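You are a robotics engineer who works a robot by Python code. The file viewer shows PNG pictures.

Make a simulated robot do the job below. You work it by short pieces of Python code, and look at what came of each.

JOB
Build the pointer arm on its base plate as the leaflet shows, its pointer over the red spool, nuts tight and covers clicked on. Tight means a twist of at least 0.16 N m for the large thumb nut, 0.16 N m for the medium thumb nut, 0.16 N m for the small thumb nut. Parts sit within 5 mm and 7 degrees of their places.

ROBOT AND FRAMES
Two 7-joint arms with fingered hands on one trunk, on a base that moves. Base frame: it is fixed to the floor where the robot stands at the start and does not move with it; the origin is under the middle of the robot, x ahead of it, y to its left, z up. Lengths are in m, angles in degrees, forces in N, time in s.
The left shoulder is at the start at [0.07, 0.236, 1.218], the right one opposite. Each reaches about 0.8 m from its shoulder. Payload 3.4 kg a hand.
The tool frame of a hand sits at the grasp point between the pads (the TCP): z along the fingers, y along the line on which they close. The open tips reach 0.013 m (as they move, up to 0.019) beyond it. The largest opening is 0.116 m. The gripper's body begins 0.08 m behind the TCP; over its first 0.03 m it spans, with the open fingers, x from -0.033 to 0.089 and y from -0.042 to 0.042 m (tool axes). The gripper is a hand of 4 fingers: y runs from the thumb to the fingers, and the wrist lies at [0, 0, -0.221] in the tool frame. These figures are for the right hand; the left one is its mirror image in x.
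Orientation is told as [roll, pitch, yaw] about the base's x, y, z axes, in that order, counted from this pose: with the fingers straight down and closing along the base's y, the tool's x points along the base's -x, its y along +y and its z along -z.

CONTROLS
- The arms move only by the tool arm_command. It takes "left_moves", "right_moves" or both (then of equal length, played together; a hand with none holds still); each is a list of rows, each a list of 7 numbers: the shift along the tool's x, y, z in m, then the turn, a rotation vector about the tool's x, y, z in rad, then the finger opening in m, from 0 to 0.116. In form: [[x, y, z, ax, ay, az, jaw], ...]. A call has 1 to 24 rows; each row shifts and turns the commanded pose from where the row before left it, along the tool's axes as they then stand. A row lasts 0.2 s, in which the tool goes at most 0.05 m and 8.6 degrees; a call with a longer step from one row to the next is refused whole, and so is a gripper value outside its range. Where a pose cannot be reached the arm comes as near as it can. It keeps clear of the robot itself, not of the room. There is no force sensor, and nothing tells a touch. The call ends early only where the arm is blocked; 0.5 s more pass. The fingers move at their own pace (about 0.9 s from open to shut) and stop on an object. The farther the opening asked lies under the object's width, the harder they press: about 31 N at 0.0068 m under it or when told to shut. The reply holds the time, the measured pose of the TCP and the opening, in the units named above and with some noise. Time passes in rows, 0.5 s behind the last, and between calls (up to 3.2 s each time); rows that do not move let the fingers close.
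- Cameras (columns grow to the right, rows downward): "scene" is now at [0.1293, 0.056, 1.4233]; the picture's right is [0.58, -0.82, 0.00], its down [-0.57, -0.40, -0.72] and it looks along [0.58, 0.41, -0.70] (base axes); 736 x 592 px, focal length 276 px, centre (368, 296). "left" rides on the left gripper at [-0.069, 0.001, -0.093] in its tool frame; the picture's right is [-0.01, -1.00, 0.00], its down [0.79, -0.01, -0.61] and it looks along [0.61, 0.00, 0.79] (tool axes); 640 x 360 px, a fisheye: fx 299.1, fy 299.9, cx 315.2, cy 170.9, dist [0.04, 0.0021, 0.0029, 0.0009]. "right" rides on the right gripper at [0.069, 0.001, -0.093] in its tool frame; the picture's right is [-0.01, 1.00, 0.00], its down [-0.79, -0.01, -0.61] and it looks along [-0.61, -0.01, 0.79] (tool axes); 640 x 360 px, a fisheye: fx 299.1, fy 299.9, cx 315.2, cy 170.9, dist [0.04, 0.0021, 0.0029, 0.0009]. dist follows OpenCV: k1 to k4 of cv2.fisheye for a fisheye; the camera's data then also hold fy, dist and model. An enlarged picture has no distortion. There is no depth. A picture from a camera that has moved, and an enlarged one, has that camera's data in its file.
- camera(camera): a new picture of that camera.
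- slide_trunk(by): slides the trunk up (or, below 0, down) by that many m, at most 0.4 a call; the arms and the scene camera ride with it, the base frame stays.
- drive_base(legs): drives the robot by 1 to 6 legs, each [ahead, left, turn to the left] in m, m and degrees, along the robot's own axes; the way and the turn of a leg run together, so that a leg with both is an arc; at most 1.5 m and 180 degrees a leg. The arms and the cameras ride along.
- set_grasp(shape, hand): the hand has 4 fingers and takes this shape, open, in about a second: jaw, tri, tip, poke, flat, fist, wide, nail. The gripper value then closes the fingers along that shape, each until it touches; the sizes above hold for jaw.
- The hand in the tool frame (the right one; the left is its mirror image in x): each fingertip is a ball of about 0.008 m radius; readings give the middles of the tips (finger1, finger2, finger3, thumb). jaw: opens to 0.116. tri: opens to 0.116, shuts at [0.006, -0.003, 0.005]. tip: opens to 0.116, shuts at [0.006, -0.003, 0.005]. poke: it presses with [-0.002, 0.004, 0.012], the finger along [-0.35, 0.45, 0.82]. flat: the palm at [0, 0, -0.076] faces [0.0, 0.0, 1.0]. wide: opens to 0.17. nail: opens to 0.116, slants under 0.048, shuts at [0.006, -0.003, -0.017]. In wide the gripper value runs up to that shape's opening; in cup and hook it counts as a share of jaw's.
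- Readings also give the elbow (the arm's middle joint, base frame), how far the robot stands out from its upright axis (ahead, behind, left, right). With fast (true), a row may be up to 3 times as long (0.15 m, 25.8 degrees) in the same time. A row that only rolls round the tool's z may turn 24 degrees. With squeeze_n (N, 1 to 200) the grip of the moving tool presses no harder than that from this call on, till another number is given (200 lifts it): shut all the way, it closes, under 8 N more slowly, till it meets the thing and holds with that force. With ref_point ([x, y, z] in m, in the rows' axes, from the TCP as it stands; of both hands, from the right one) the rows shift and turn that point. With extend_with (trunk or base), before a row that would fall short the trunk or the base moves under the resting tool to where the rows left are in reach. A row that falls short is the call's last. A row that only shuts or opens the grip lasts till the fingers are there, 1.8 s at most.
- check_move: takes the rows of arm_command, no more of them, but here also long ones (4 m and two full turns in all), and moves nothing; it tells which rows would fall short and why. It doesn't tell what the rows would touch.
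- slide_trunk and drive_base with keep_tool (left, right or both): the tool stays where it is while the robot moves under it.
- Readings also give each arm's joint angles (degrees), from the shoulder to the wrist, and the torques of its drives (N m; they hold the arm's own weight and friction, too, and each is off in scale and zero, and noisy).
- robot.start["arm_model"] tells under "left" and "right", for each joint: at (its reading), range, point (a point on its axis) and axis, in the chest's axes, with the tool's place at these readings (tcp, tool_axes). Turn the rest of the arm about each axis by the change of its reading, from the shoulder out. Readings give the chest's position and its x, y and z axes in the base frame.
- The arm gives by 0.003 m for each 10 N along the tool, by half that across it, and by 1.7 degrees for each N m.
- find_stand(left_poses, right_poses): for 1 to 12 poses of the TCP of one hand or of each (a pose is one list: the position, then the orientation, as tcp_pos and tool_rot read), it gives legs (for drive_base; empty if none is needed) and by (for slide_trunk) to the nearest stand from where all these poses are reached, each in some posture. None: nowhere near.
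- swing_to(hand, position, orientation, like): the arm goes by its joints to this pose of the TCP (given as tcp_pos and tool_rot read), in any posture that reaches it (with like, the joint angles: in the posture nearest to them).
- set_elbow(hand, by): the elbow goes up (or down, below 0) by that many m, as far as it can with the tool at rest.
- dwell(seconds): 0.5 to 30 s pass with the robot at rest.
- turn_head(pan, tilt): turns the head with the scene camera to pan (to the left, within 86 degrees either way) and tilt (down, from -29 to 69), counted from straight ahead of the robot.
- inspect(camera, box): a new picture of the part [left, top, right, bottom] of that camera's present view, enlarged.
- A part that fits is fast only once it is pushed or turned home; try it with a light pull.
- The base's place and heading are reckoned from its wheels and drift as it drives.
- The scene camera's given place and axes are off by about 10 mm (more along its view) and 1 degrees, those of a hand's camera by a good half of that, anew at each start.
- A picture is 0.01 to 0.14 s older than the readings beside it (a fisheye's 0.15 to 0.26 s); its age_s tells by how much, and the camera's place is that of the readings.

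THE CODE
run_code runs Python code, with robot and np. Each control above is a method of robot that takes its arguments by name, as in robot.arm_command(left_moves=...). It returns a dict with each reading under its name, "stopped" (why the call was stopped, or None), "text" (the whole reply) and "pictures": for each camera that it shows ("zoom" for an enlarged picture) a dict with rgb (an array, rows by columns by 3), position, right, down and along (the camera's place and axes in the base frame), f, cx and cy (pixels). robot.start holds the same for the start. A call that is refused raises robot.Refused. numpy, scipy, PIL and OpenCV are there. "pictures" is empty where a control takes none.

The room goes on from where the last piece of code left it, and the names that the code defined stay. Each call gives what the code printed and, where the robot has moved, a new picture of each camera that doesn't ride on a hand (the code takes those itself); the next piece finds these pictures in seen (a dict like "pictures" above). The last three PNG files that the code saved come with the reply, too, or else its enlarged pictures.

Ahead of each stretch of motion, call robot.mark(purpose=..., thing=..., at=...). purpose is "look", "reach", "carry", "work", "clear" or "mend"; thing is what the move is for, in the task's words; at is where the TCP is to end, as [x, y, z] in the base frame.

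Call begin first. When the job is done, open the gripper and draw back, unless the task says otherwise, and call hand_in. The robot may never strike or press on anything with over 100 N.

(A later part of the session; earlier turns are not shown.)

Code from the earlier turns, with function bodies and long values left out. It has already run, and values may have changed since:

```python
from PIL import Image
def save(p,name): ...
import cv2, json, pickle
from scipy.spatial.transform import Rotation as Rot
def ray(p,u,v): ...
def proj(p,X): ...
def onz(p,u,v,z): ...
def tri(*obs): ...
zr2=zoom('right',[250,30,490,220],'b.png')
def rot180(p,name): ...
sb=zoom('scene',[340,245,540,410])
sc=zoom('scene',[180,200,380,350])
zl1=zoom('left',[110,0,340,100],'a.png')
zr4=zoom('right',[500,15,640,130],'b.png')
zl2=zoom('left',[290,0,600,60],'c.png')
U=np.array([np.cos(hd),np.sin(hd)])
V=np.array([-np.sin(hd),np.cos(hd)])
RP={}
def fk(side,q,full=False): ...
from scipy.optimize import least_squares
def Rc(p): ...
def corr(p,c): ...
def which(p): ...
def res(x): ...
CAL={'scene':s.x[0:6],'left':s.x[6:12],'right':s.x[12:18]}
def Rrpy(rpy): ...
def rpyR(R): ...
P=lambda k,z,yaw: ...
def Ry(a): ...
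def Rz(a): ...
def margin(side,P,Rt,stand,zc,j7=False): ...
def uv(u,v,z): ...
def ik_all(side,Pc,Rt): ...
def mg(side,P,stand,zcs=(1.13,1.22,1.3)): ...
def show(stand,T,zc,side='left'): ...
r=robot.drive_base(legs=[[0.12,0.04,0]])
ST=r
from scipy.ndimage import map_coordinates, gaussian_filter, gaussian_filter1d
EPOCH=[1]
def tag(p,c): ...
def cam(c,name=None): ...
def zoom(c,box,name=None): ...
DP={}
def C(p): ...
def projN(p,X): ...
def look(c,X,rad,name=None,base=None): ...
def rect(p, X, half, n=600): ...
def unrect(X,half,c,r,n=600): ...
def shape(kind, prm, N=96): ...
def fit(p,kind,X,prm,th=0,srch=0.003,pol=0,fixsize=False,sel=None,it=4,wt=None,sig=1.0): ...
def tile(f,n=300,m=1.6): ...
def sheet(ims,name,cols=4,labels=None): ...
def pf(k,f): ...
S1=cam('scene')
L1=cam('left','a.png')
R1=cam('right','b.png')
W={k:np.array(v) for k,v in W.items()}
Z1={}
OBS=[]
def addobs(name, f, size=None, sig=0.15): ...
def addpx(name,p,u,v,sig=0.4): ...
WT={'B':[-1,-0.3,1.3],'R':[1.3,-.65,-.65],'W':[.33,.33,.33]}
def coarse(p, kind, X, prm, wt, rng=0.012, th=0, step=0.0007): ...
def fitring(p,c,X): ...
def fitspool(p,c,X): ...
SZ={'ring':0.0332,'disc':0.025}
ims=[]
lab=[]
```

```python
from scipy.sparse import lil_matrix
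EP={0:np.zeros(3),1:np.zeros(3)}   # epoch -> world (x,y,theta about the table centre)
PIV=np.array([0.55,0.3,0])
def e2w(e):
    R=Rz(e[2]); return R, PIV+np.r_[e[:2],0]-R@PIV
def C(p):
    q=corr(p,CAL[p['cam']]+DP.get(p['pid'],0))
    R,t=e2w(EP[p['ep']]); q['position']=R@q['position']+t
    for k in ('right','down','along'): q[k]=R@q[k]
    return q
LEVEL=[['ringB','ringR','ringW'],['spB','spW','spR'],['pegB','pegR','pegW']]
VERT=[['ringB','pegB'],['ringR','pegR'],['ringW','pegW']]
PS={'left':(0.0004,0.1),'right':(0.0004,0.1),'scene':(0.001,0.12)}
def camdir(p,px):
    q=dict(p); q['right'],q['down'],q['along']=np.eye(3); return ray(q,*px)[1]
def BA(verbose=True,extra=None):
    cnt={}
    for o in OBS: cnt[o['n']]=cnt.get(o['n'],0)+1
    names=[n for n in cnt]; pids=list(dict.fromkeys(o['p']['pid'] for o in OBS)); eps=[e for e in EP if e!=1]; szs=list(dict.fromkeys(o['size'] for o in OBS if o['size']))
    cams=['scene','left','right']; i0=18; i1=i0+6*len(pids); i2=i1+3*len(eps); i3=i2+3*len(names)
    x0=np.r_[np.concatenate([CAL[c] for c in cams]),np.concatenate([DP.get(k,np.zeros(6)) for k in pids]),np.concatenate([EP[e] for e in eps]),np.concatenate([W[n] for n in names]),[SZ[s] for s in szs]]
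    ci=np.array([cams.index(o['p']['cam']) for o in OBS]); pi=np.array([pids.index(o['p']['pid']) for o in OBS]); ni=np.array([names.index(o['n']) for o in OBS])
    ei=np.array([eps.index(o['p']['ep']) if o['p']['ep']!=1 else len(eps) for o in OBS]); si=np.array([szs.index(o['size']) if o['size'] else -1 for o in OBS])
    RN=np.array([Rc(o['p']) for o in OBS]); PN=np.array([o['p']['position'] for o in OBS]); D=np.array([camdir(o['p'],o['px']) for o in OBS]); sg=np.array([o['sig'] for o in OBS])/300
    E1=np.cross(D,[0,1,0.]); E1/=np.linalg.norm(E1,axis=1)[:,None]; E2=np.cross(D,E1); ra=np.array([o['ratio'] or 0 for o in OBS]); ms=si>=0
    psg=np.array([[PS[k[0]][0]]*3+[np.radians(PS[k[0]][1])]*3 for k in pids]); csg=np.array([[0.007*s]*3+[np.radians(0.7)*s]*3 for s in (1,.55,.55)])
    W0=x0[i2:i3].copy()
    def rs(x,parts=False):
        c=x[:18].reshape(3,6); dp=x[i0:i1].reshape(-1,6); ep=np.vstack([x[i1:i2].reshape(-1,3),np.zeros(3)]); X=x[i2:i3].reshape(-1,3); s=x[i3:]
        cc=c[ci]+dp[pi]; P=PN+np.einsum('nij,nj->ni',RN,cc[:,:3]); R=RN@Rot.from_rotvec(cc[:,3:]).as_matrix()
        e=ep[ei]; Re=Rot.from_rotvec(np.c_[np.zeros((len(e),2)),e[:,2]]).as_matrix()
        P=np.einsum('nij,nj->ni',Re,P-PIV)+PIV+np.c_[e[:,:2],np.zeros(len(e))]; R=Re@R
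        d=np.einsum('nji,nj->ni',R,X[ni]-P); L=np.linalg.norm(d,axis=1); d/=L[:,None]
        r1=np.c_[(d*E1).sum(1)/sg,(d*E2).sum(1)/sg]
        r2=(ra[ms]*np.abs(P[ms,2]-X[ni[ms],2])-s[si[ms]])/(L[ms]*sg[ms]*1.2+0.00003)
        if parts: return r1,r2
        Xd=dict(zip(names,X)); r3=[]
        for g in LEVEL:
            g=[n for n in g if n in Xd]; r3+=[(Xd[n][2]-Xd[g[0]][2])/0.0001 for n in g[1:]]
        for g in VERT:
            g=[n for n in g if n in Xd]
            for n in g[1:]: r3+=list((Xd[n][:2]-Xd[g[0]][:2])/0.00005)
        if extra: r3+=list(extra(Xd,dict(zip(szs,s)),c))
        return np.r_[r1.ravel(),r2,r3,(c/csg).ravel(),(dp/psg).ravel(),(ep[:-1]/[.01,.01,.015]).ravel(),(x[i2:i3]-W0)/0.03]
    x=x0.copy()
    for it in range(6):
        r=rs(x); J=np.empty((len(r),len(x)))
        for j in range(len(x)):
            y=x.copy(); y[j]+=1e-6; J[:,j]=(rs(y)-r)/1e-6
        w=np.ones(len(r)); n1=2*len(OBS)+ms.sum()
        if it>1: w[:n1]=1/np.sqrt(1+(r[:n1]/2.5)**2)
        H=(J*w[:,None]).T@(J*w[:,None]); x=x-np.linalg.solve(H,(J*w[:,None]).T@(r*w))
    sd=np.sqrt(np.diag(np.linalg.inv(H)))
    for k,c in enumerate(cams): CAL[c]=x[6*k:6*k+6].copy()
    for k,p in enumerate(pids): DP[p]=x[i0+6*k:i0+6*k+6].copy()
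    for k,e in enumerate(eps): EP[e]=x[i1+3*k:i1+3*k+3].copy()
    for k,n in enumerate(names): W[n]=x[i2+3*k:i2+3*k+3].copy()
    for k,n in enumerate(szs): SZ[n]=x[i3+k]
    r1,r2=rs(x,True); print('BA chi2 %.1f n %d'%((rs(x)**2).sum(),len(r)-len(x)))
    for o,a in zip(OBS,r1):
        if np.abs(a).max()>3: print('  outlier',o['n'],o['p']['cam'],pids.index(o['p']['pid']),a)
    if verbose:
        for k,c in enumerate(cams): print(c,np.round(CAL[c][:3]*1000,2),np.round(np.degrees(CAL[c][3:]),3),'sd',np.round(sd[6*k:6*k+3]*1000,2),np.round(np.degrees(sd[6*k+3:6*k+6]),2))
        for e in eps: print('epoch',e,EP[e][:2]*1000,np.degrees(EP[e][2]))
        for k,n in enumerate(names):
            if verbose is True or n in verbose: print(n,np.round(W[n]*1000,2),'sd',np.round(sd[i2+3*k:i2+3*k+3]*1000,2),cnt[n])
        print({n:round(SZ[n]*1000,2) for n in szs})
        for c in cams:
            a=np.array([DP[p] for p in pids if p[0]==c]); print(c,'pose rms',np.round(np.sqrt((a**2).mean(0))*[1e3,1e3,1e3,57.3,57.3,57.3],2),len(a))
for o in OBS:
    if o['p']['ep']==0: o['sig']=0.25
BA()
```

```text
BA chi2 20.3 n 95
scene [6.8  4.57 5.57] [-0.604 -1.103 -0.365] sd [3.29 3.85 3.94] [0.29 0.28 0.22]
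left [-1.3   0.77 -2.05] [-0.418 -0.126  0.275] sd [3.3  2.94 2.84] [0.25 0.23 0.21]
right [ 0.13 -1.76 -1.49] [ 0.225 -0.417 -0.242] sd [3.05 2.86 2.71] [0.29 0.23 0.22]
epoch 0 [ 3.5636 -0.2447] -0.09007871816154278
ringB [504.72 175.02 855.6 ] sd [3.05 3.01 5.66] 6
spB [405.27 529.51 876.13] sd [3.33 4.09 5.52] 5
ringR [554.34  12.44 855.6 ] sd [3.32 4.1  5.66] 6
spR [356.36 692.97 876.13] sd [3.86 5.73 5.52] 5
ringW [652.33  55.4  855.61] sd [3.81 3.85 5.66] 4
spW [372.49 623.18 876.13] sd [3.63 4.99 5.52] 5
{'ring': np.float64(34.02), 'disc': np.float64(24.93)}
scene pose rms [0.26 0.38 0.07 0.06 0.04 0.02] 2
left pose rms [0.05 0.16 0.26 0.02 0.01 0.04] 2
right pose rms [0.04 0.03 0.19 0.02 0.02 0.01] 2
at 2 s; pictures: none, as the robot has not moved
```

```python
def meas(r,side):
    Re,t=e2w(EP[EPOCH[0]]); P=Re@np.array(r[side+'_tcp_pos'])+t; a=np.array(r[side+'_tool_rot'],float); a[2]+=np.degrees(EP[EPOCH[0]][2])
    if side in CMD: a[2]+=360*np.round((CMD[side][5]-a[2])/360)
    return np.r_[P,a,r[side+'_opening']]
CMD={}
CMD['left']=meas(ST,'left'); CMD['right']=meas(ST,'right')
for s_ in CMD: CMD[s_][6]=0.116
def pose(P=None,yaw=None,jaw=None,rp=(0,0),side='left',base=None):
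    c=(CMD[side] if base is None else base).copy()
    if P is not None: c[:3]=P
    if yaw is not None: c[5]=yaw
    if jaw is not None: c[6]=jaw
    if rp is not None: c[3:5]=rp
    return c
def path(start,wps,k=2.0,w=8.0,n=None):
    # wps: list of (pose, speed per row)
    T=[0];Q=[start]
    for q,v in wps:
        a=np.degrees(Rot.from_matrix(Rrpy(Q[-1][3:6]).T@Rrpy(q[3:6])).magnitude()); a=max(a,np.linalg.norm(q[3:6]-Q[-1][3:6]))
        T.append(T[-1]+max(np.linalg.norm(q[:3]-Q[-1][:3])/v,a/w,abs(q[6]-Q[-1][6])/0.03,1e-3)); Q.append(q)
    T=np.array(T); Q=np.array(Q); N=int(np.ceil(T[-1]+k-0.15)); N=max(N,1) if n is None else n
    T=T*max(N-k,1e-3)/T[-1]; out=[]
    for i in range(1,N+1):
        t=np.linspace(i-k,i,41); out.append([np.interp(t,T,Q[:,j]).mean() for j in range(7)])
    out=np.array(out); out[-1]=Q[-1]; return out
def torows(start,Q):
    rows=[]; a=start
    for b in Q:
        Ra=Rrpy(a[3:6]); rows.append([float(x) for x in np.r_[Ra.T@(b[:3]-a[:3]),Rot.from_matrix(Ra.T@Rrpy(b[3:6])).as_rotvec(),np.clip(b[6],0,0.116)]]); a=b
    return rows
LOG=[]
def send(paths,quiet=False,**kw):
    global ST
    n=len(next(iter(paths.values())))
    for i in range(0,n,24):
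        a={s+'_moves':torows(CMD[s],Q[i:i+24]) for s,Q in paths.items()}
        r=robot.arm_command(**a,**kw); ST=r
        for s,Q in paths.items(): CMD[s]=Q[i:i+24][-1].copy()
        if r['stopped']: print('STOPPED',r['stopped']); print(r['text']); break
    for s in paths:
        m=meas(r,s); e=m-CMD[s]; LOG.append((s,CMD[s].copy(),m,r[s+'_joint angles'],r[s+'_joint torques']))
        if not quiet: print('t',r['time'],s,'at',np.round(m[:3]*1000,1),np.round(m[3:6],1),'err',np.round(e[:3]*1000,1),np.round(e[3:6],2),'open %.1f'%(m[6]*1000),'q',np.round(r[s+'_joint angles']).astype(int),'tq',r[s+'_joint torques'],'chest z',r['chest position'][2])
    return r
def go(wps,side='left',k=2.0,w=8.0,quiet=False,**kw):
    return send({side:path(CMD[side],wps,k,w)},quiet,**kw)
def check(paths):
    n=len(next(iter(paths.values()))); idx=np.unique(np.linspace(0,n-1,min(n,24)).round().astype(int))
    r=robot.check_move(**{s+'_moves':torows(CMD[s],Q[idx]) for s,Q in paths.items()}); print('check',n,'rows:',r['text'])
def mark(purpose,thing,P): robot.mark(purpose=purpose,thing=thing,at=[round(float(x),4) for x in (lambda R,t:R.T@(np.array(P[:3])-t))(*e2w(EP[EPOCH[0]]))])
cpos=uv(0.46,-0.38,1.07); g=uv(0.60,0.05,0.93)-cpos; g/=np.linalg.norm(g); gt=np.array([-0.5,0,0.866])
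Ra=Rot.align_vectors([g,[0,0,-1.]],[gt,[0,0,1.]],weights=[1000,1])[0]
for roll in range(-120,121,20):
    Rt=(Rot.from_rotvec(g*np.radians(roll))*Ra).as_matrix(); P=cpos-Rt@np.array([0.069,0.001,-0.093])
    o=[margin('right',P,Rt,s_,zc,True) for s_,zc in (((0.12,0.04,0),1.218),((0.17,0.22,-28),1.2),((0.17,0.22,-28),1.35))]
    print(roll,np.round(P,3),np.round(rpyR(Rt)),[(round(m),round(d,2)) for m,d,q in o],np.round(o[0][2][:7]) if o[0][2] is not None else None)
```

```text
-120 [ 0.532 -0.155  1.031] [-89.  34. 150.] [(35, np.float64(0.33)), (41, np.float64(0.47)), (29, np.float64(0.54))] [ -31.   51.   12.  122.  -40.   42. -125.]
-100 [ 0.531 -0.154  1.035] [-80.  17. 148.] [(37, np.float64(0.3)), (57, np.float64(0.44)), (48, np.float64(0.51))] [ -11.  107.  -29.  130. -127.  -33.    0.]
-80 [ 0.531 -0.152  1.039] [-70.   0. 144.] [(47, np.float64(0.27)), (61, np.float64(0.43)), (62, np.float64(0.48))] [  49.  100.  -75.  135.   -5.   14. -105.]
-60 [ 0.533 -0.151  1.043] [-59. -15. 136.] [(49, np.float64(0.27)), (59, np.float64(0.42)), (63, np.float64(0.46))] [ 74.  98. -89. 136. -61.  23. -27.]
-40 [ 0.537 -0.151  1.046] [-45. -29. 125.] [(55, np.float64(0.29)), (51, np.float64(0.44)), (59, np.float64(0.47))] [-11.  68.  11. 132. -83.  57.   9.]
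-20 [ 0.541 -0.15   1.048] [-25. -39. 108.] [(62, np.float64(0.32)), (43, np.float64(0.46)), (51, np.float64(0.49))] [ 69.  85. -71. 125. -64.  53.  20.]
0 [ 0.545 -0.151  1.049] [ -0. -43.  85.] [(52, np.float64(0.36)), (33, np.float64(0.5)), (41, np.float64(0.52))] [ 85.  78. -86. 115. -57.  63.  33.]
20 [ 0.55  -0.151  1.047] [ 25. -39.  63.] [(44, np.float64(0.4)), (21, np.float64(0.54)), (21, np.float64(0.56))] [  99.   70. -103.  103.  -44.   70.   41.]
40 [ 0.554 -0.152  1.045] [ 45. -29.  46.] [(36, np.float64(0.44)), (2, np.float64(0.58)), (-50, np.float64(0.6))] [  94.   64. -101.   92.  -36.   79.   51.]
60 [ 0.556 -0.154  1.041] [ 59. -15.  34.] [(30, np.float64(0.47)), (-50, np.float64(0.61)), (-50, np.float64(0.64))] [  95.   58. -109.   82.  -24.   85.   59.]
80 [ 0.557 -0.155  1.037] [70.  0. 27.] [(24, np.float64(0.5)), (-50, np.float64(0.63)), (-50, np.float64(0.67))] [  94.   53. -116.   73.  -12.   91.   67.]
100 [ 0.557 -0.156  1.033] [80. 17. 22.] [(20, np.float64(0.51)), (-50, np.float64(0.64)), (-50, np.float64(0.69))] [  92.   50. -122.   68.   -1.   95.   78.]
120 [ 0.555 -0.158  1.029] [89. 34. 20.] [(19, np.float64(0.51)), (-50, np.float64(0.64)), (-50, np.float64(0.7))] [  78.   54. -107.   68.   -1.   96.   96.]
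at 2 s; pictures: none, as the robot has not moved
```

```python
cpos=uv(0.46,-0.41,1.07); g=uv(0.60,0.05,0.93)-cpos; g/=np.linalg.norm(g)
Rt=Rot.align_vectors([g,[0,0,-1.]],[gt,[0,0,1.]],weights=[1000,1])[0].as_matrix()
OBSP=np.r_[cpos-Rt@np.array([0.069,0.001,-0.093]),rpyR(Rt),0.116]; print(OBSP)
pr=path(CMD['right'],[(OBSP,0.04)])
pl=path(CMD['left'],[(pose(W['spB']+[0,0,0.06],-60,0.068),0.04)],n=len(pr))
check({'left':pl,'right':pr})
```

```text
[  0.5502  -0.1793   1.0505   0.     -43.7261  86.3725   0.116 ]
check 14 rows: every row is in reach
left fingertips at the last pose, as now bent (base frame): [[0.47, 0.545, 0.934], [0.451, 0.578, 0.934], [0.336, 0.512, 0.934], [0.355, 0.479, 0.934]]
right fingertips at the last pose, as now bent (base frame): [[0.481, -0.188, 1.035], [0.483, -0.161, 1.061], [0.615, -0.169, 1.061], [0.613, -0.196, 1.035]]
at 2 s; pictures: scene
```

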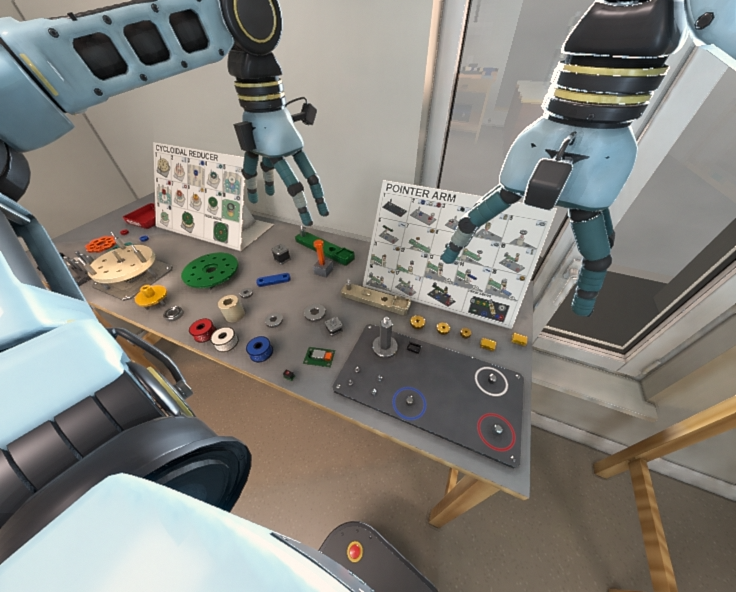

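```python
RP['sleeve']=W['sleeve']; RP['btn']=W['btn']; RP['pins']=uv(0.535,0.155,0.86); RP['postTop']=np.r_[RP['post'][:2],0.93]
RP['beige']=(RP['beigeHex']*0.7+RP['beigeStud']*0.3); RP['green']=(RP['greenHex']*0.7+RP['greenStud']*0.3); RP['blue']=(RP['blueHex']+RP['blueSq'])/2
rad={'beige':.12,'green':.14,'blue':.06,'postTop':.07,'ptr':.08}
for k in ['sleeve','btn','pins','postTop','sock','pcb','gearL','gearM','gearS','motL','motS','ptr','beige','green','blue','nutL','nutM','nutS','cov1','cov2']:
    for c,b in (('scene',S1),('left',L1),('right',R1)):
        px=projN(C(b),RP[k])[0]
        if 0<px[0]<b['rgb'].shape[1] and 0<px[1]<b['rgb'].shape[0]:
            Z1[k,c]=look(c,RP[k],rad.get(k,0.045),base=b)
def th(p,n=330): 
    h,w=p['rgb'].shape[:2]; s=n/max(h,w); return cv2.resize(p['rgb'],(int(w*s),int(h*s)),interpolation=cv2.INTER_AREA)
ks=[k for k in Z1 if k[0] in ('btn','pins','postTop','sock','pcb')]
sheet([th(Z1[k]) for k in ks],'a.png',4,[' '.join(k) for k in ks])
ks=[k for k in Z1 if k[0] in ('beige','green','blue','ptr','motL','motS')]
sheet([th(Z1[k]) for k in ks],'b.png',4,[' '.join(k) for k in ks])
ks=[k for k in Z1 if k[0] in ('nutL','nutM','nutS','cov1','cov2','sleeve','gearL')]
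sheet([th(Z1[k]) for k in ks],'c.png',4,[' '.join(k) for k in ks])
```

```text
at 2 s; pictures: a.png, b.png, c.png
```

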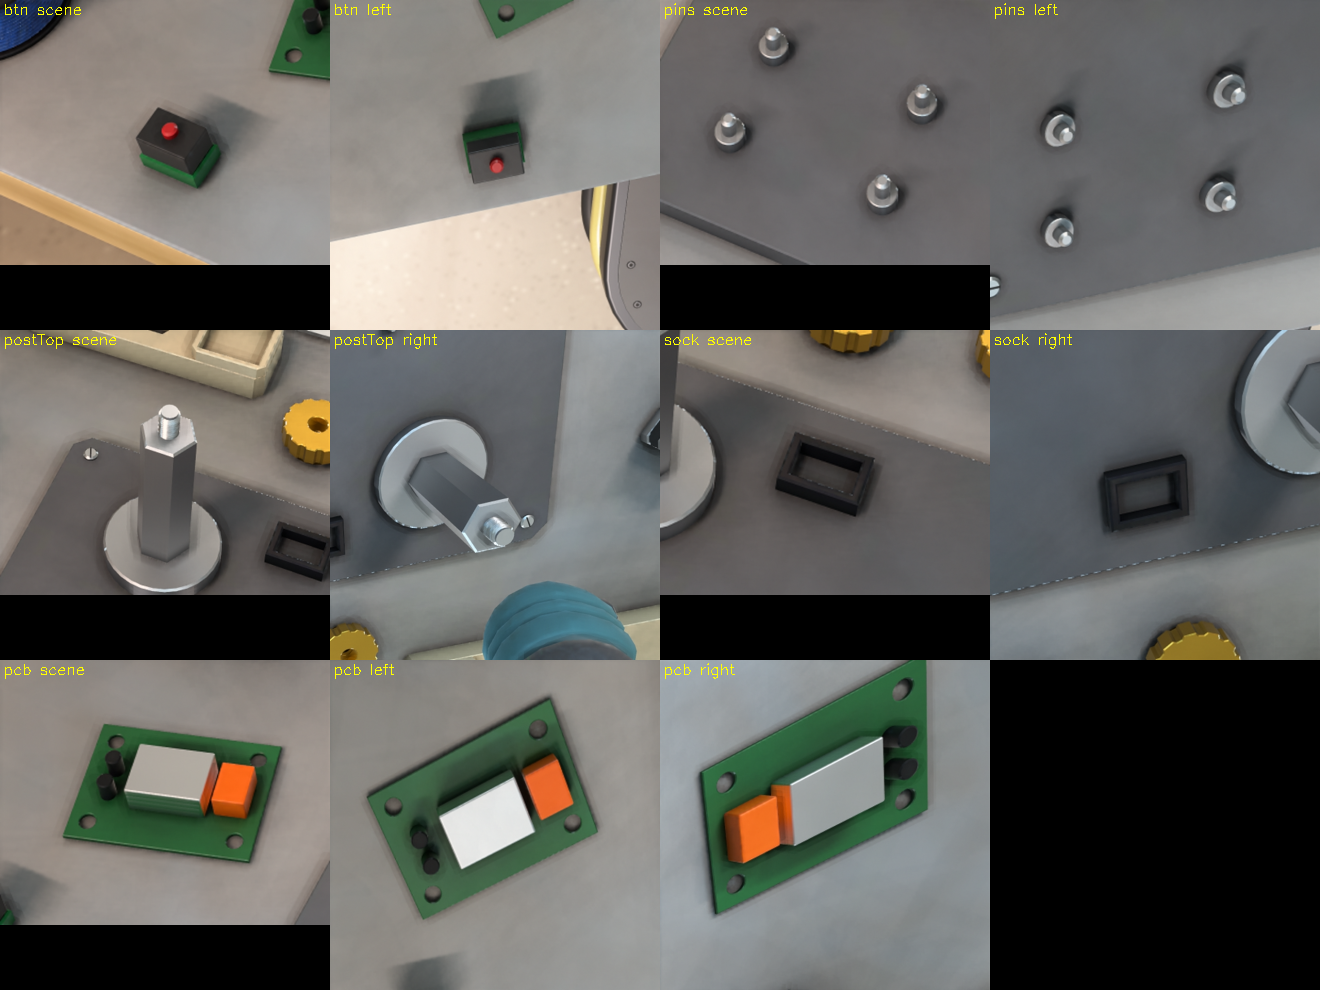

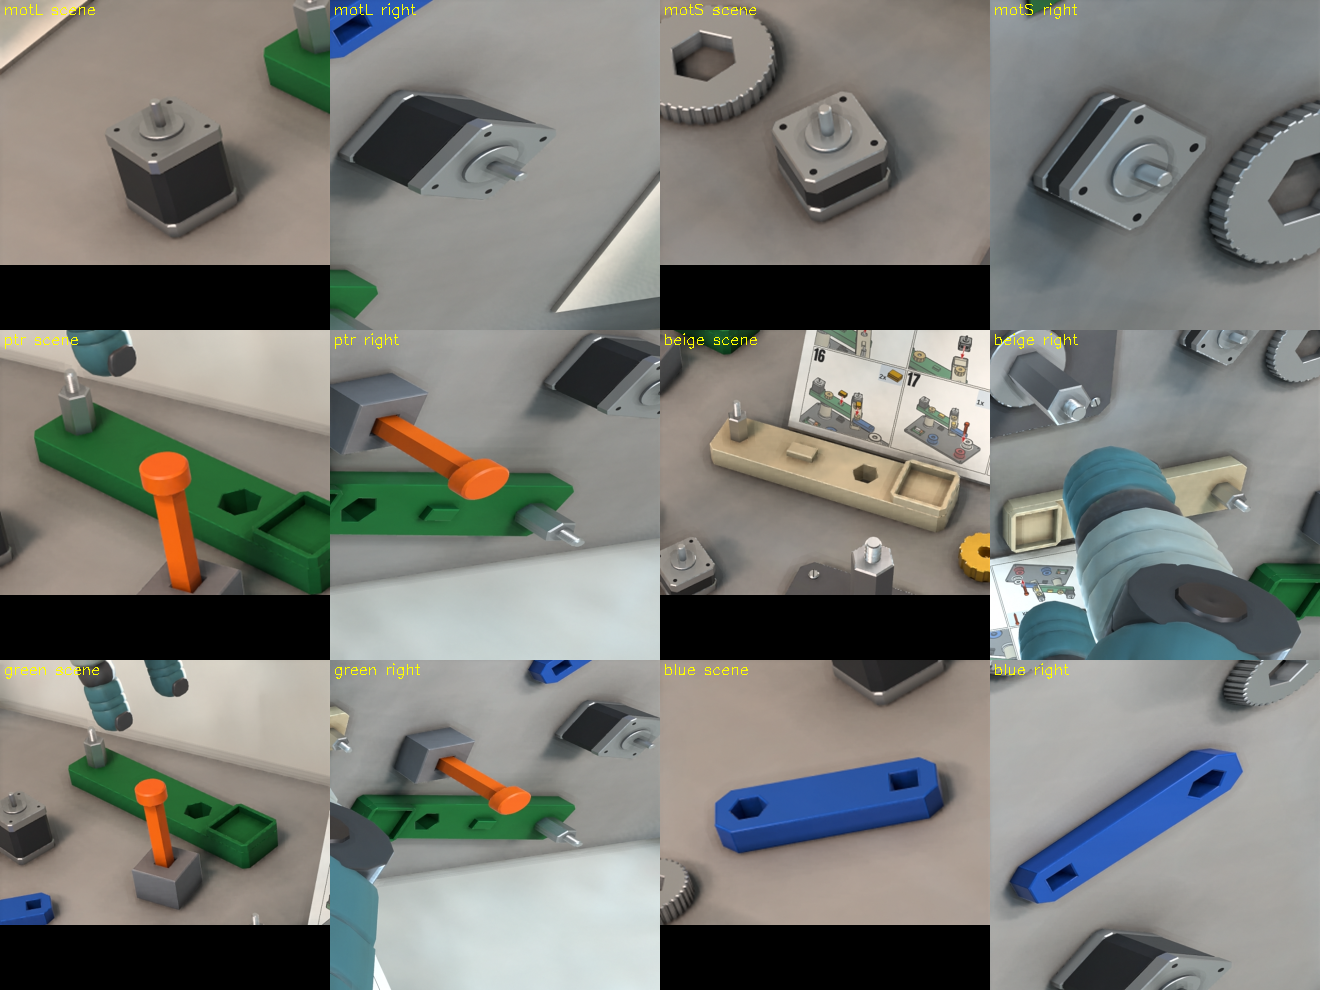

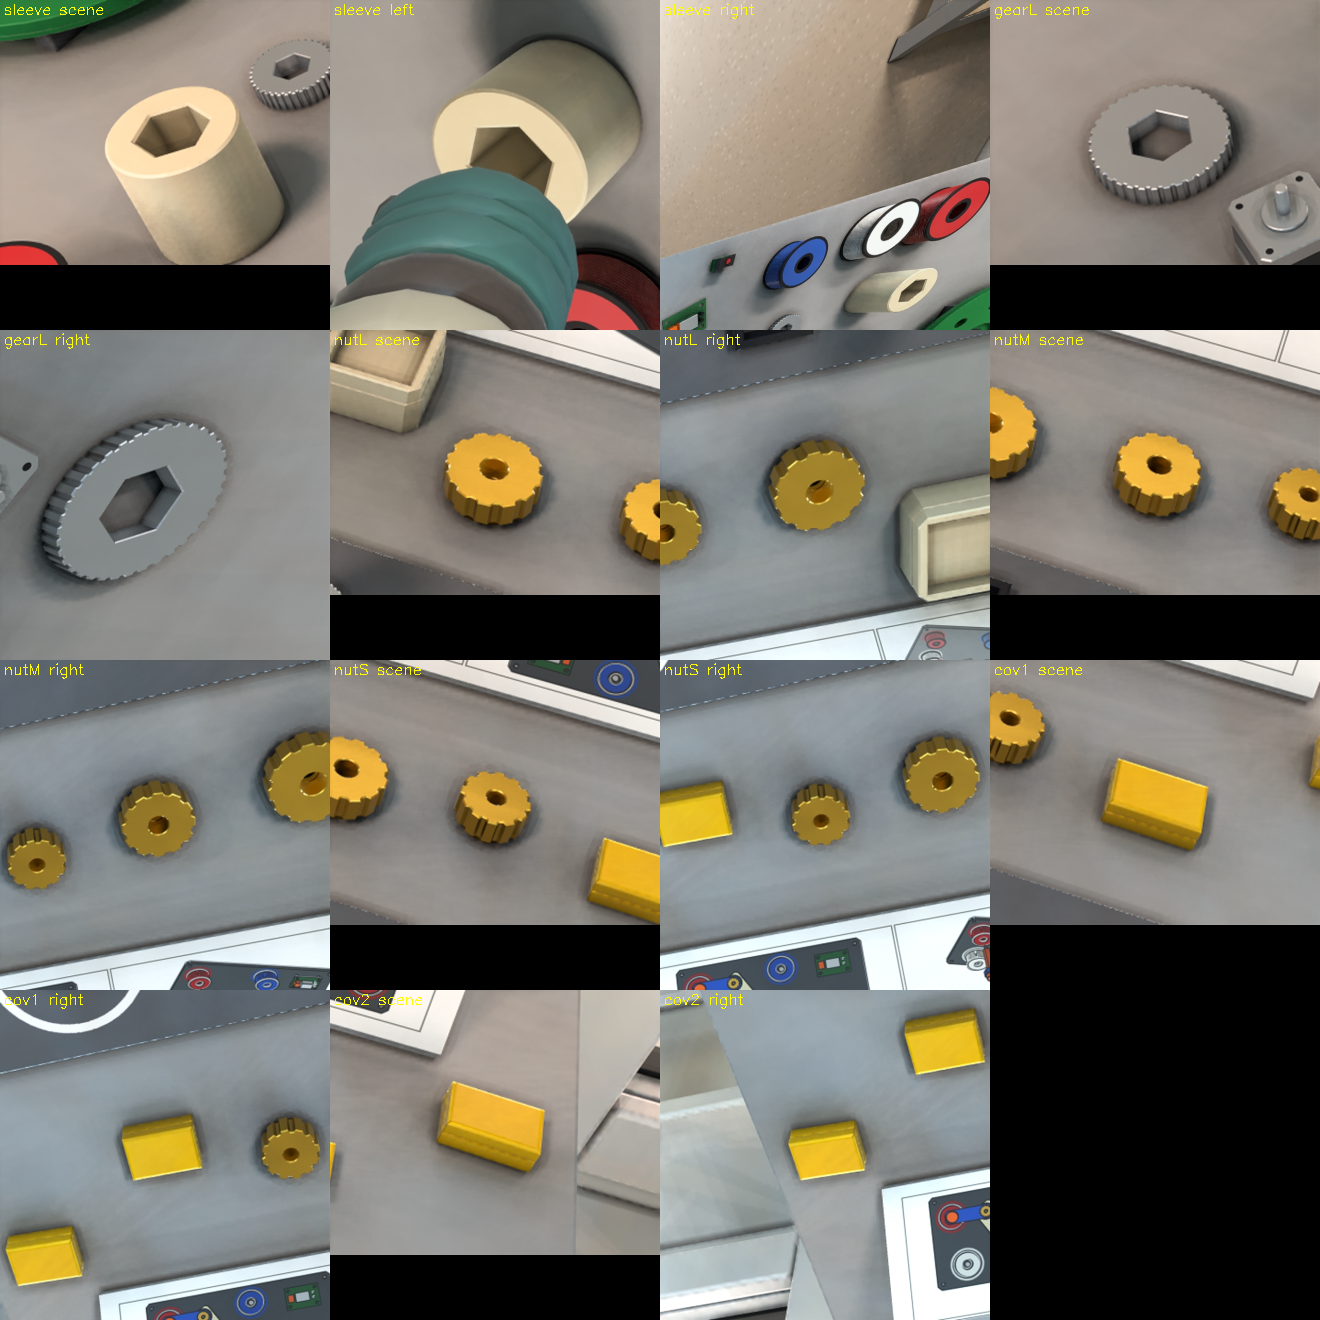

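```python
mark('reach','blue spool',pl[-1])
r=send({'left':pl,'right':pr}); print(r['text'])
L2=cam('left','a.png'); R2=cam('right','b.png'); S2=cam('scene')
```

```text
t 5.9 left at [402.5 528.5 939.3] [  0.3   0.1 -60. ] err [-2.8 -1.   3.2] [0.3 0.1 0. ] open 67.9 q [ 36 119 -63 122  99 -58  36] tq [3.07, 9.15, 4.27, -0.93, 0.07, 0.01, -0.08] chest z 1.2187
t 5.9 right at [ 546.  -181.3 1051.5] [ -0.2 -43.8  86.5] err [-4.2 -2.   1. ] [-0.2  -0.07  0.13] open 116.1 q [  72   82  -72  112  126  -68 -154] tq [7.21, 2.06, 6.55, -0.08, 0.66, 0.32, 0.01] chest z 1.2187
time: 5.9
left_tcp_pos: [0.4025, 0.5285, 0.9393]
left_tool_rot: [0.3, 0.1, -60.0]
left_opening: 0.0679
left_shape: jaw
left_fingertips: [[-0.0197, 0.0418, 0.004], [0.019, 0.041, 0.0038], [0.0189, -0.0416, 0.0038], [-0.0192, -0.0438, 0.0048]]
left_joint angles: [35.6, 118.8, -62.8, 121.7, 99.1, -58.4, 36.5]
left_joint torques: [3.07, 9.15, 4.27, -0.93, 0.07, 0.01, -0.08]
left_elbow: [0.1384, 0.528, 1.3145]
right_tcp_pos: [0.546, -0.1813, 1.0515]
right_tool_rot: [-0.2, -43.8, 86.5]
right_opening: 0.1161
right_shape: jaw
right_fingertips: [[0.0186, 0.0656, 0.0045], [-0.0192, 0.0658, 0.0049], [-0.0192, -0.066, 0.0047], [0.0194, -0.0661, 0.0047]]
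right_joint angles: [72.1, 81.8, -72.0, 112.0, 126.0, -68.3, -153.7]
right_joint torques: [7.21, 2.06, 6.55, -0.08, 0.66, 0.32, 0.01]
right_elbow: [0.2586, -0.4626, 1.2047]
left joints allow a turn about the tool's z of: [210.0, -170.0]
right joints allow a turn about the tool's z of: [320.0, -20.0]
trunk travel left (down, up): [-0.725, 0.215]
robot x, y, heading: [0.118, 0.0436, 0.2]
stands out: [0.503, 0.263, 0.559, 0.567]
chest position: [0.1224, 0.0409, 1.2187]
chest axes: [[1.0, 0.0023, -0.0014], [-0.0023, 1.0, -0.0003], [0.0014, 0.0003, 1.0]]
head pan, tilt: [35.2, 44.1]
at 6 s; pictures: scene, a.png, b.png
```

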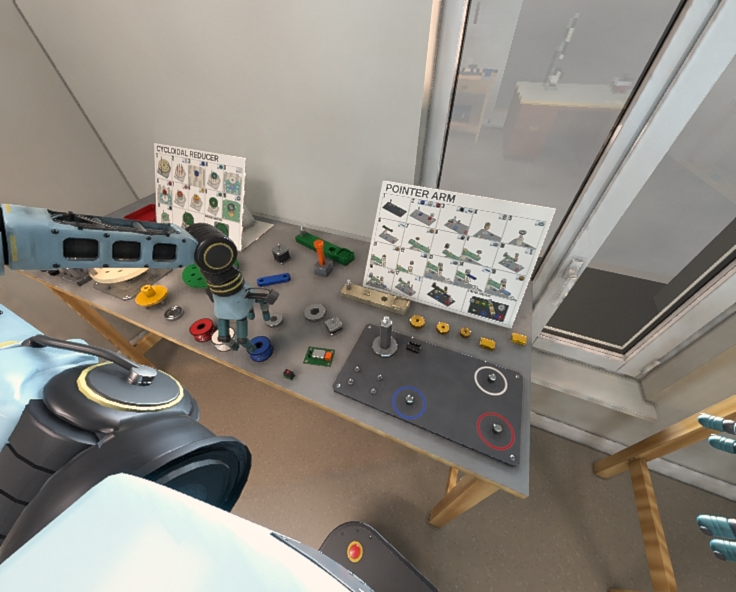

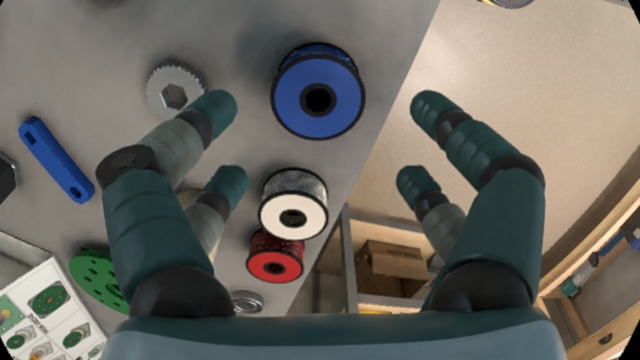

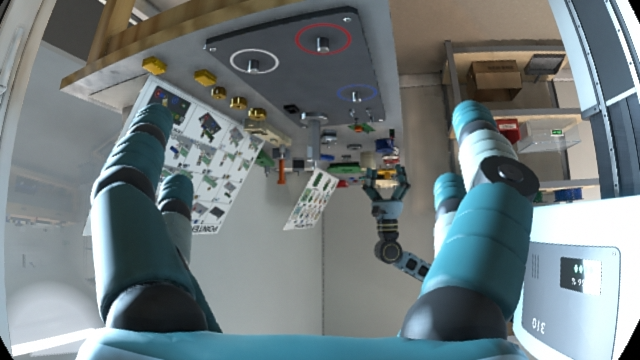

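```python
def observe(bases,names,show='a.png',n=200):
    ims=[];lab=[]
    for b in bases:
        for k in names:
            px=projN(C(b),W[k])[0]; H_,W_=b['rgb'].shape[:2]
            if not(5<px[0]<W_-5 and 5<px[1]<H_-5): continue
            z=look(b['cam'],W[k],0.045,base=b)
            if z is None: continue
            try: f=(fitring if k.startswith('ring') else fitspool)(z,k[-1],W[k])
            except Exception as e: print(k,b['cam'],'fail'); continue
            good=f['inl']>0.45 and abs(f['prm'][0]/SZ['ring' if k.startswith('ring') else 'disc']-1)<0.04
            pf(k+' '+b['cam']+('' if good else ' REJ'),f); ims.append(tile(f,n)); lab.append(k+b['cam']+('' if good else ' REJ'))
            if good: addobs(k,f,'ring' if k.startswith('ring') else 'disc')
    if show and ims: sheet(ims,show,6,lab)
observe([L2],['spB','spW','spR'],'a.png',300); observe([R2,S2],['ringB','ringR','ringW','spB','spR'],'b.png')
BA()
```

```text
spB left [401.9124 531.5183 876.1292] th 0.00 [25.1152] mad 0.031 inl 1.00
spW left [368.462  626.5343 876.1301] th 0.00 [25.2953] mad 0.089 inl 1.00
spR left [351.5686 697.9222 876.1296] th 0.00 [25.4323] mad 0.111 inl 0.97
ringB right [503.1082 188.6099 855.6045] th 0.00 [34.7053] mad 0.155 inl 0.68
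ringR right [553.6144  21.9315 855.595 ] th -0.00 [34.5447] mad 0.106 inl 0.90
ringW right [652.915   66.5054 855.6108] th 0.00 [34.7122] mad 0.121 inl 0.80
spB right REJ [404.1627 524.149  876.1292] th 0.00 [24.3797] mad 0.267 inl 0.24
spR right REJ [353.8485 696.9486 876.1296] th 0.00 [25.1636] mad 0.224 inl 0.23
ringB scene [503.4069 174.7287 855.6045] th 0.00 [34.0296] mad 0.047 inl 1.00
ringR scene [552.9382  12.2481 855.595 ] th -0.00 [34.0126] mad 0.047 inl 1.00
ringW scene [651.2796  55.1657 855.6108] th 0.00 [34.1191] mad 0.050 inl 1.00
spB scene [403.6721 528.9275 876.1292] th 0.00 [24.9749] mad 0.035 inl 0.80
spR scene [354.8948 692.5137 876.1296] th 0.00 [24.938] mad 0.049 inl 0.97
BA chi2 39.2 n 128
scene [4.29 2.8  7.71] [-0.748 -1.102 -0.138] sd [2.58 3.01 2.29] [0.24 0.22 0.13]
left [-2.81  0.84 -0.9 ] [-0.453 -0.278  0.432] sd [1.13 1.51 1.9 ] [0.17 0.14 0.15]
right [ 2.74 -3.43 -1.25] [ 0.386 -0.48  -0.064] sd [1.51 1.94 2.03] [0.13 0.17 0.12]
epoch 0 [3.2002 0.4994] -0.036402080794897
ringB [502.09 178.12 856.41] sd [0.79 0.93 1.85] 8
spB [404.06 531.63 877.43] sd [0.91 1.16 2.01] 7
ringR [551.03  16.04 856.36] sd [0.98 1.1  1.85] 8
spR [355.65 694.87 877.47] sd [1.28 1.42 2.02] 7
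ringW [648.52  58.6  856.43] sd [1.04 1.08 1.86] 6
spW [371.68 625.09 877.43] sd [1.11 1.32 2.01] 6
{'ring': np.float64(34.0), 'disc': np.float64(24.84)}
scene pose rms [0.12 0.27 0.23 0.04 0.02 0.01] 3
left pose rms [0.03 0.32 0.19 0.12 0.02 0.06] 3
right pose rms [0.05 0.11 0.19 0.05 0.04 0.02] 3
at 6 s; pictures: a.png, b.png
```

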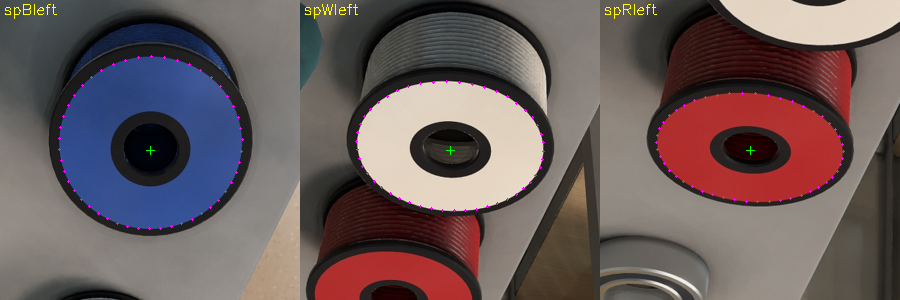

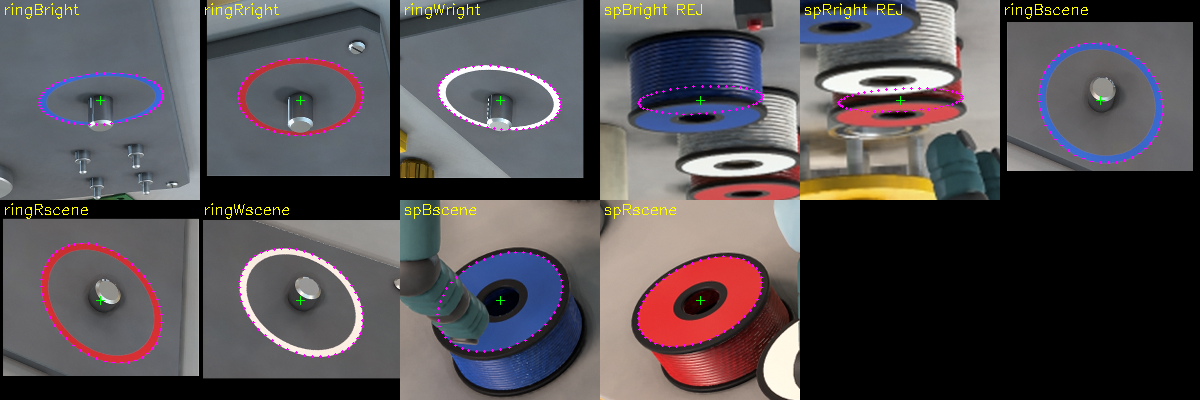

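```python
def tips(side='left',r=None):
    r=r or ST; m=meas(r,side); return m[:3]+np.array(r[side+'_fingertips'])@Rrpy(m[3:6]).T
def draw(p,pts,col=(255,0,255),im=None,rad=None):
    im=p['rgb'].copy() if im is None else im; q=C(p); pts=np.atleast_2d(pts)
    for X,e in zip(pts,projN(q,pts)):
        if np.abs(e).max()>5000: continue
        rr=1 if rad is None else int(rad*p['f']/((X-q['position'])@q['along']))
        cv2.circle(im,tuple(np.round(e).astype(int)),rr,col,-1 if rad is None else 1)
    return im
def circ(X,r,N=72): t=np.arange(N)*2*np.pi/N; return np.array(X)+np.c_[r*np.cos(t),r*np.sin(t),0*t]
z=look('right',CMD['left'][:3]+[0,0,0.02],0.13); Image.fromarray(draw(z,tips(),rad=0.008)[::-1,::-1]).save('a.png')
z=zoom('left',[170,40,460,230]); im=draw(z,tips(),rad=0.008)
for h,c in ((0.026,(255,0,0)),(0.028,(0,255,0)),(0.030,(0,0,255))): im=draw(z,circ(W['spB']-[0,0,h],0.0275),c,im)
im=draw(z,circ(W['spB'],0.0275),im=im); Image.fromarray(im).save('b.png')
z=look('scene',CMD['left'][:3]+[0,0,0.04],0.1); Image.fromarray(draw(z,tips(),rad=0.008)).save('c.png')
```

```text
at 6 s; pictures: a.png, b.png, c.png
```

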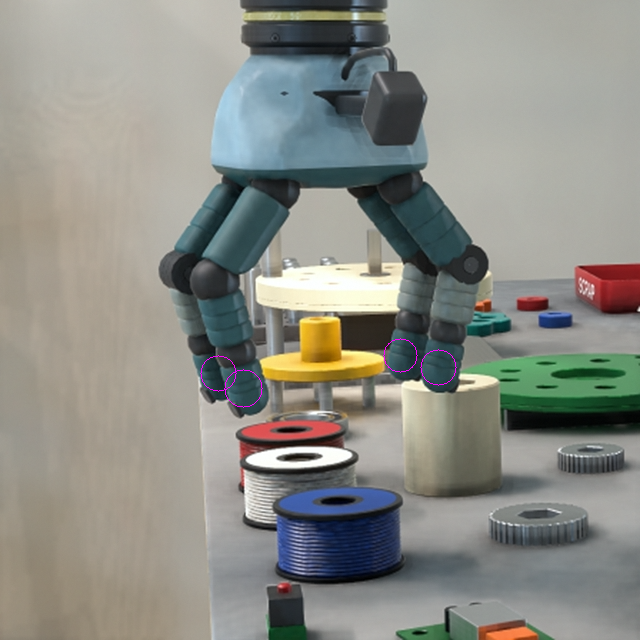

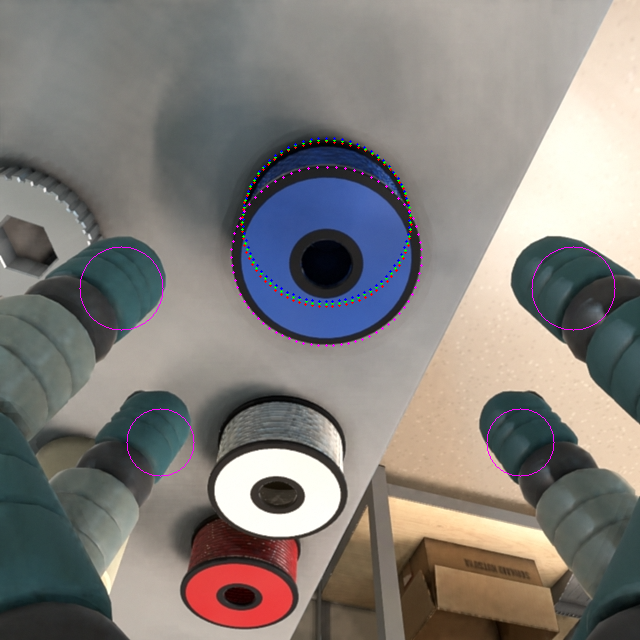

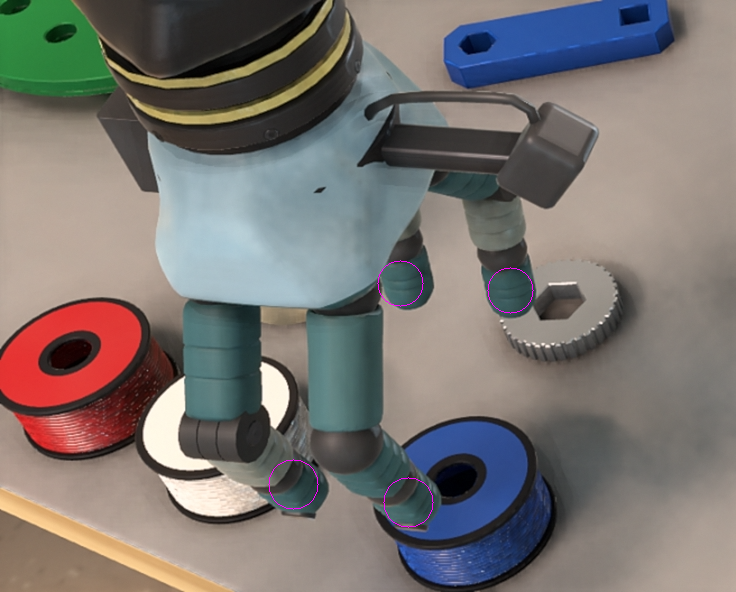

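```python
def refined(b,side):
    # TCP pose (world) refined by the adjustment of picture b
    m=meas(ST,side)
    if b is None or b['pid'] not in DP: return m
    R=Rrpy(m[3:6]); Rcam=e2w(EP[b['ep']])[0]@Rc(b); d=DP[b['pid']]
    dR=Rcam@Rot.from_rotvec(d[3:]).as_matrix()@Rcam.T; pc=C(b)['position']
    P=m[:3]+Rcam@d[:3]+(dR-np.eye(3))@(m[:3]-pc); a=rpyR(dR@R); a[2]+=360*np.round((m[5]-a[2])/360)
    return np.r_[P,a,m[6]]
def sync(side='left',b=None,rot=0.5):
    m=refined(b,side); CMD[side][:3]=m[:3]; CMD[side][3:6]+=rot*(m[3:6]-CMD[side][3:6])
def grip(jaw,n,side='left',extra=1):
    q=CMD[side].copy(); q[6]=jaw
    return send({side:np.array([q]*extra)},squeeze_n=n)
sync('left',L2); sync('right')
tgt=pose(np.r_[W['spB'][:2],0.869]); mark('reach','blue spool',tgt)
go([(tgt,0.025)])
L3=cam('left'); observe([L3],['spB','spW'],None)
r=grip(0.0,15); print(r['left_fingertips'])
L4=cam('left','a.png')
z=look('right',CMD['left'][:3],0.07); Image.fromarray(draw(z,tips(),rad=0.008)[::-1,::-1]).save('b.png')
```

```text
t 7.3 left at [403.9 532.7 869.4] [  0.   0. -60.] err [-0.2  1.1  0.4] [0.   0.   0.03] open 67.9 q [ 30 110 -68 116  91 -51  40] tq [3.03, 9.29, 4.29, -0.38, -0.03, 0.01, -0.02] chest z 1.2187
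spB left REJ [405.4386 526.8643 877.4346] th 0.00 [23.7193] mad 0.052 inl 1.00
spW left [373.8057 617.3544 877.4305] th 0.00 [24.076] mad 0.154 inl 0.90
t 9.6 left at [403.9 532.9 869. ] [  0.1   0.  -60. ] err [-0.2  1.3  0. ] [0.1  0.   0.03] open 35.5 q [ 30 110 -68 116  91 -51  40] tq [3.21, 9.64, 4.29, -0.45, 0.0, -0.07, -0.09] chest z 1.2187
[[-0.0192, 0.0251, 0.0042], [0.0189, 0.0254, 0.0036], [0.0191, -0.0236, 0.0043], [-0.0186, -0.0248, 0.0036]]
at 10 s; pictures: scene, a.png, b.png
```

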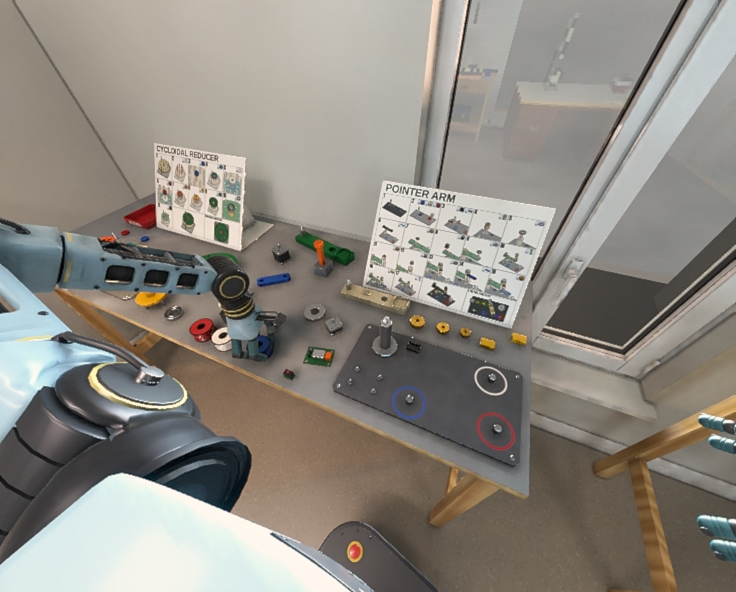

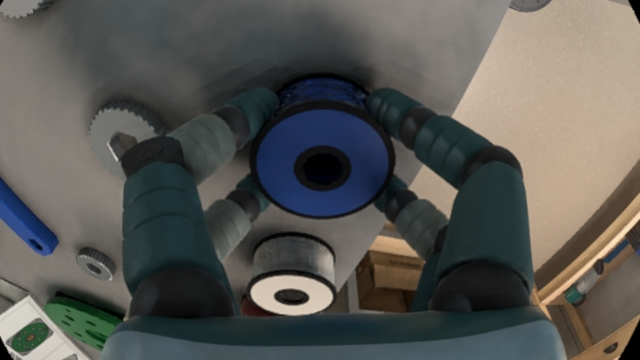

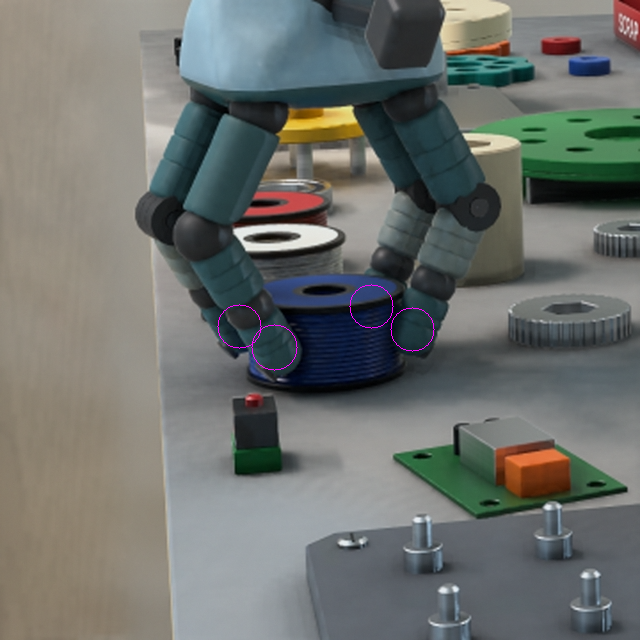

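```python
OBS[:]=[o for o in OBS if not(o['p']['cam']=='left' and o['p']['position'][2]<0.99)]
L4=cam('left'); observe([L4],['spW'],None)
z=look('left',W['spB'],0.045); f=fitspool(z,'B',W['spB']); pf('held',f); addobs('spB',f,'disc',sig=0.6); fB=f
BA()
print(L4['position'],L4['along'],L4['right'],L4['age_s'], z['position'])
```

```text
spW left [372.4952 620.3902 877.4305] th -0.00 [24.5299] mad 0.130 inl 0.90
held [405.6789 529.5188 877.4346] th -0.00 [24.1821] mad 0.069 inl 1.00
BA chi2 80.1 n 134
  outlier spB left 9 [-5.2145 -0.7518]
scene [4.81 2.26 6.53] [-0.79  -1.164 -0.186] sd [2.52 3.   2.23] [0.24 0.21 0.13]
left [-2.88  2.41 -1.32] [-0.358 -0.293  0.426] sd [1.07 1.32 1.86] [0.14 0.13 0.15]
right [ 2.4  -3.16 -2.1 ] [ 0.382 -0.454 -0.106] sd [1.49 1.94 2.  ] [0.13 0.17 0.12]
epoch 0 [3.1268 0.2847] -0.005549551126377284
ringB [501.92 177.71 856.61] sd [0.78 0.9  1.84] 8
spB [403.39 532.04 876.97] sd [0.87 1.06 2.  ] 8
ringR [551.09  15.46 856.57] sd [0.98 1.08 1.84] 8
spR [354.64 695.73 876.99] sd [1.23 1.24 2.  ] 7
ringW [648.66  58.21 856.63] sd [1.04 1.06 1.85] 6
spW [370.72 625.76 876.98] sd [1.06 1.17 2.  ] 7
{'ring': np.float64(34.05), 'disc': np.float64(25.02)}
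scene pose rms [0.13 0.27 0.25 0.04 0.02 0.01] 3
left pose rms [0.17 0.55 0.22 0.14 0.06 0.07] 4
right pose rms [0.03 0.11 0.17 0.04 0.02 0.02] 3
[0.439  0.4717 0.9624] [-0.3078  0.524  -0.7941] [-0.8617 -0.5074 -0.0008] 0.223 [0.439  0.4717 0.9624]
at 10 s; pictures: 131_zoom.png, 133_zoom.png
```

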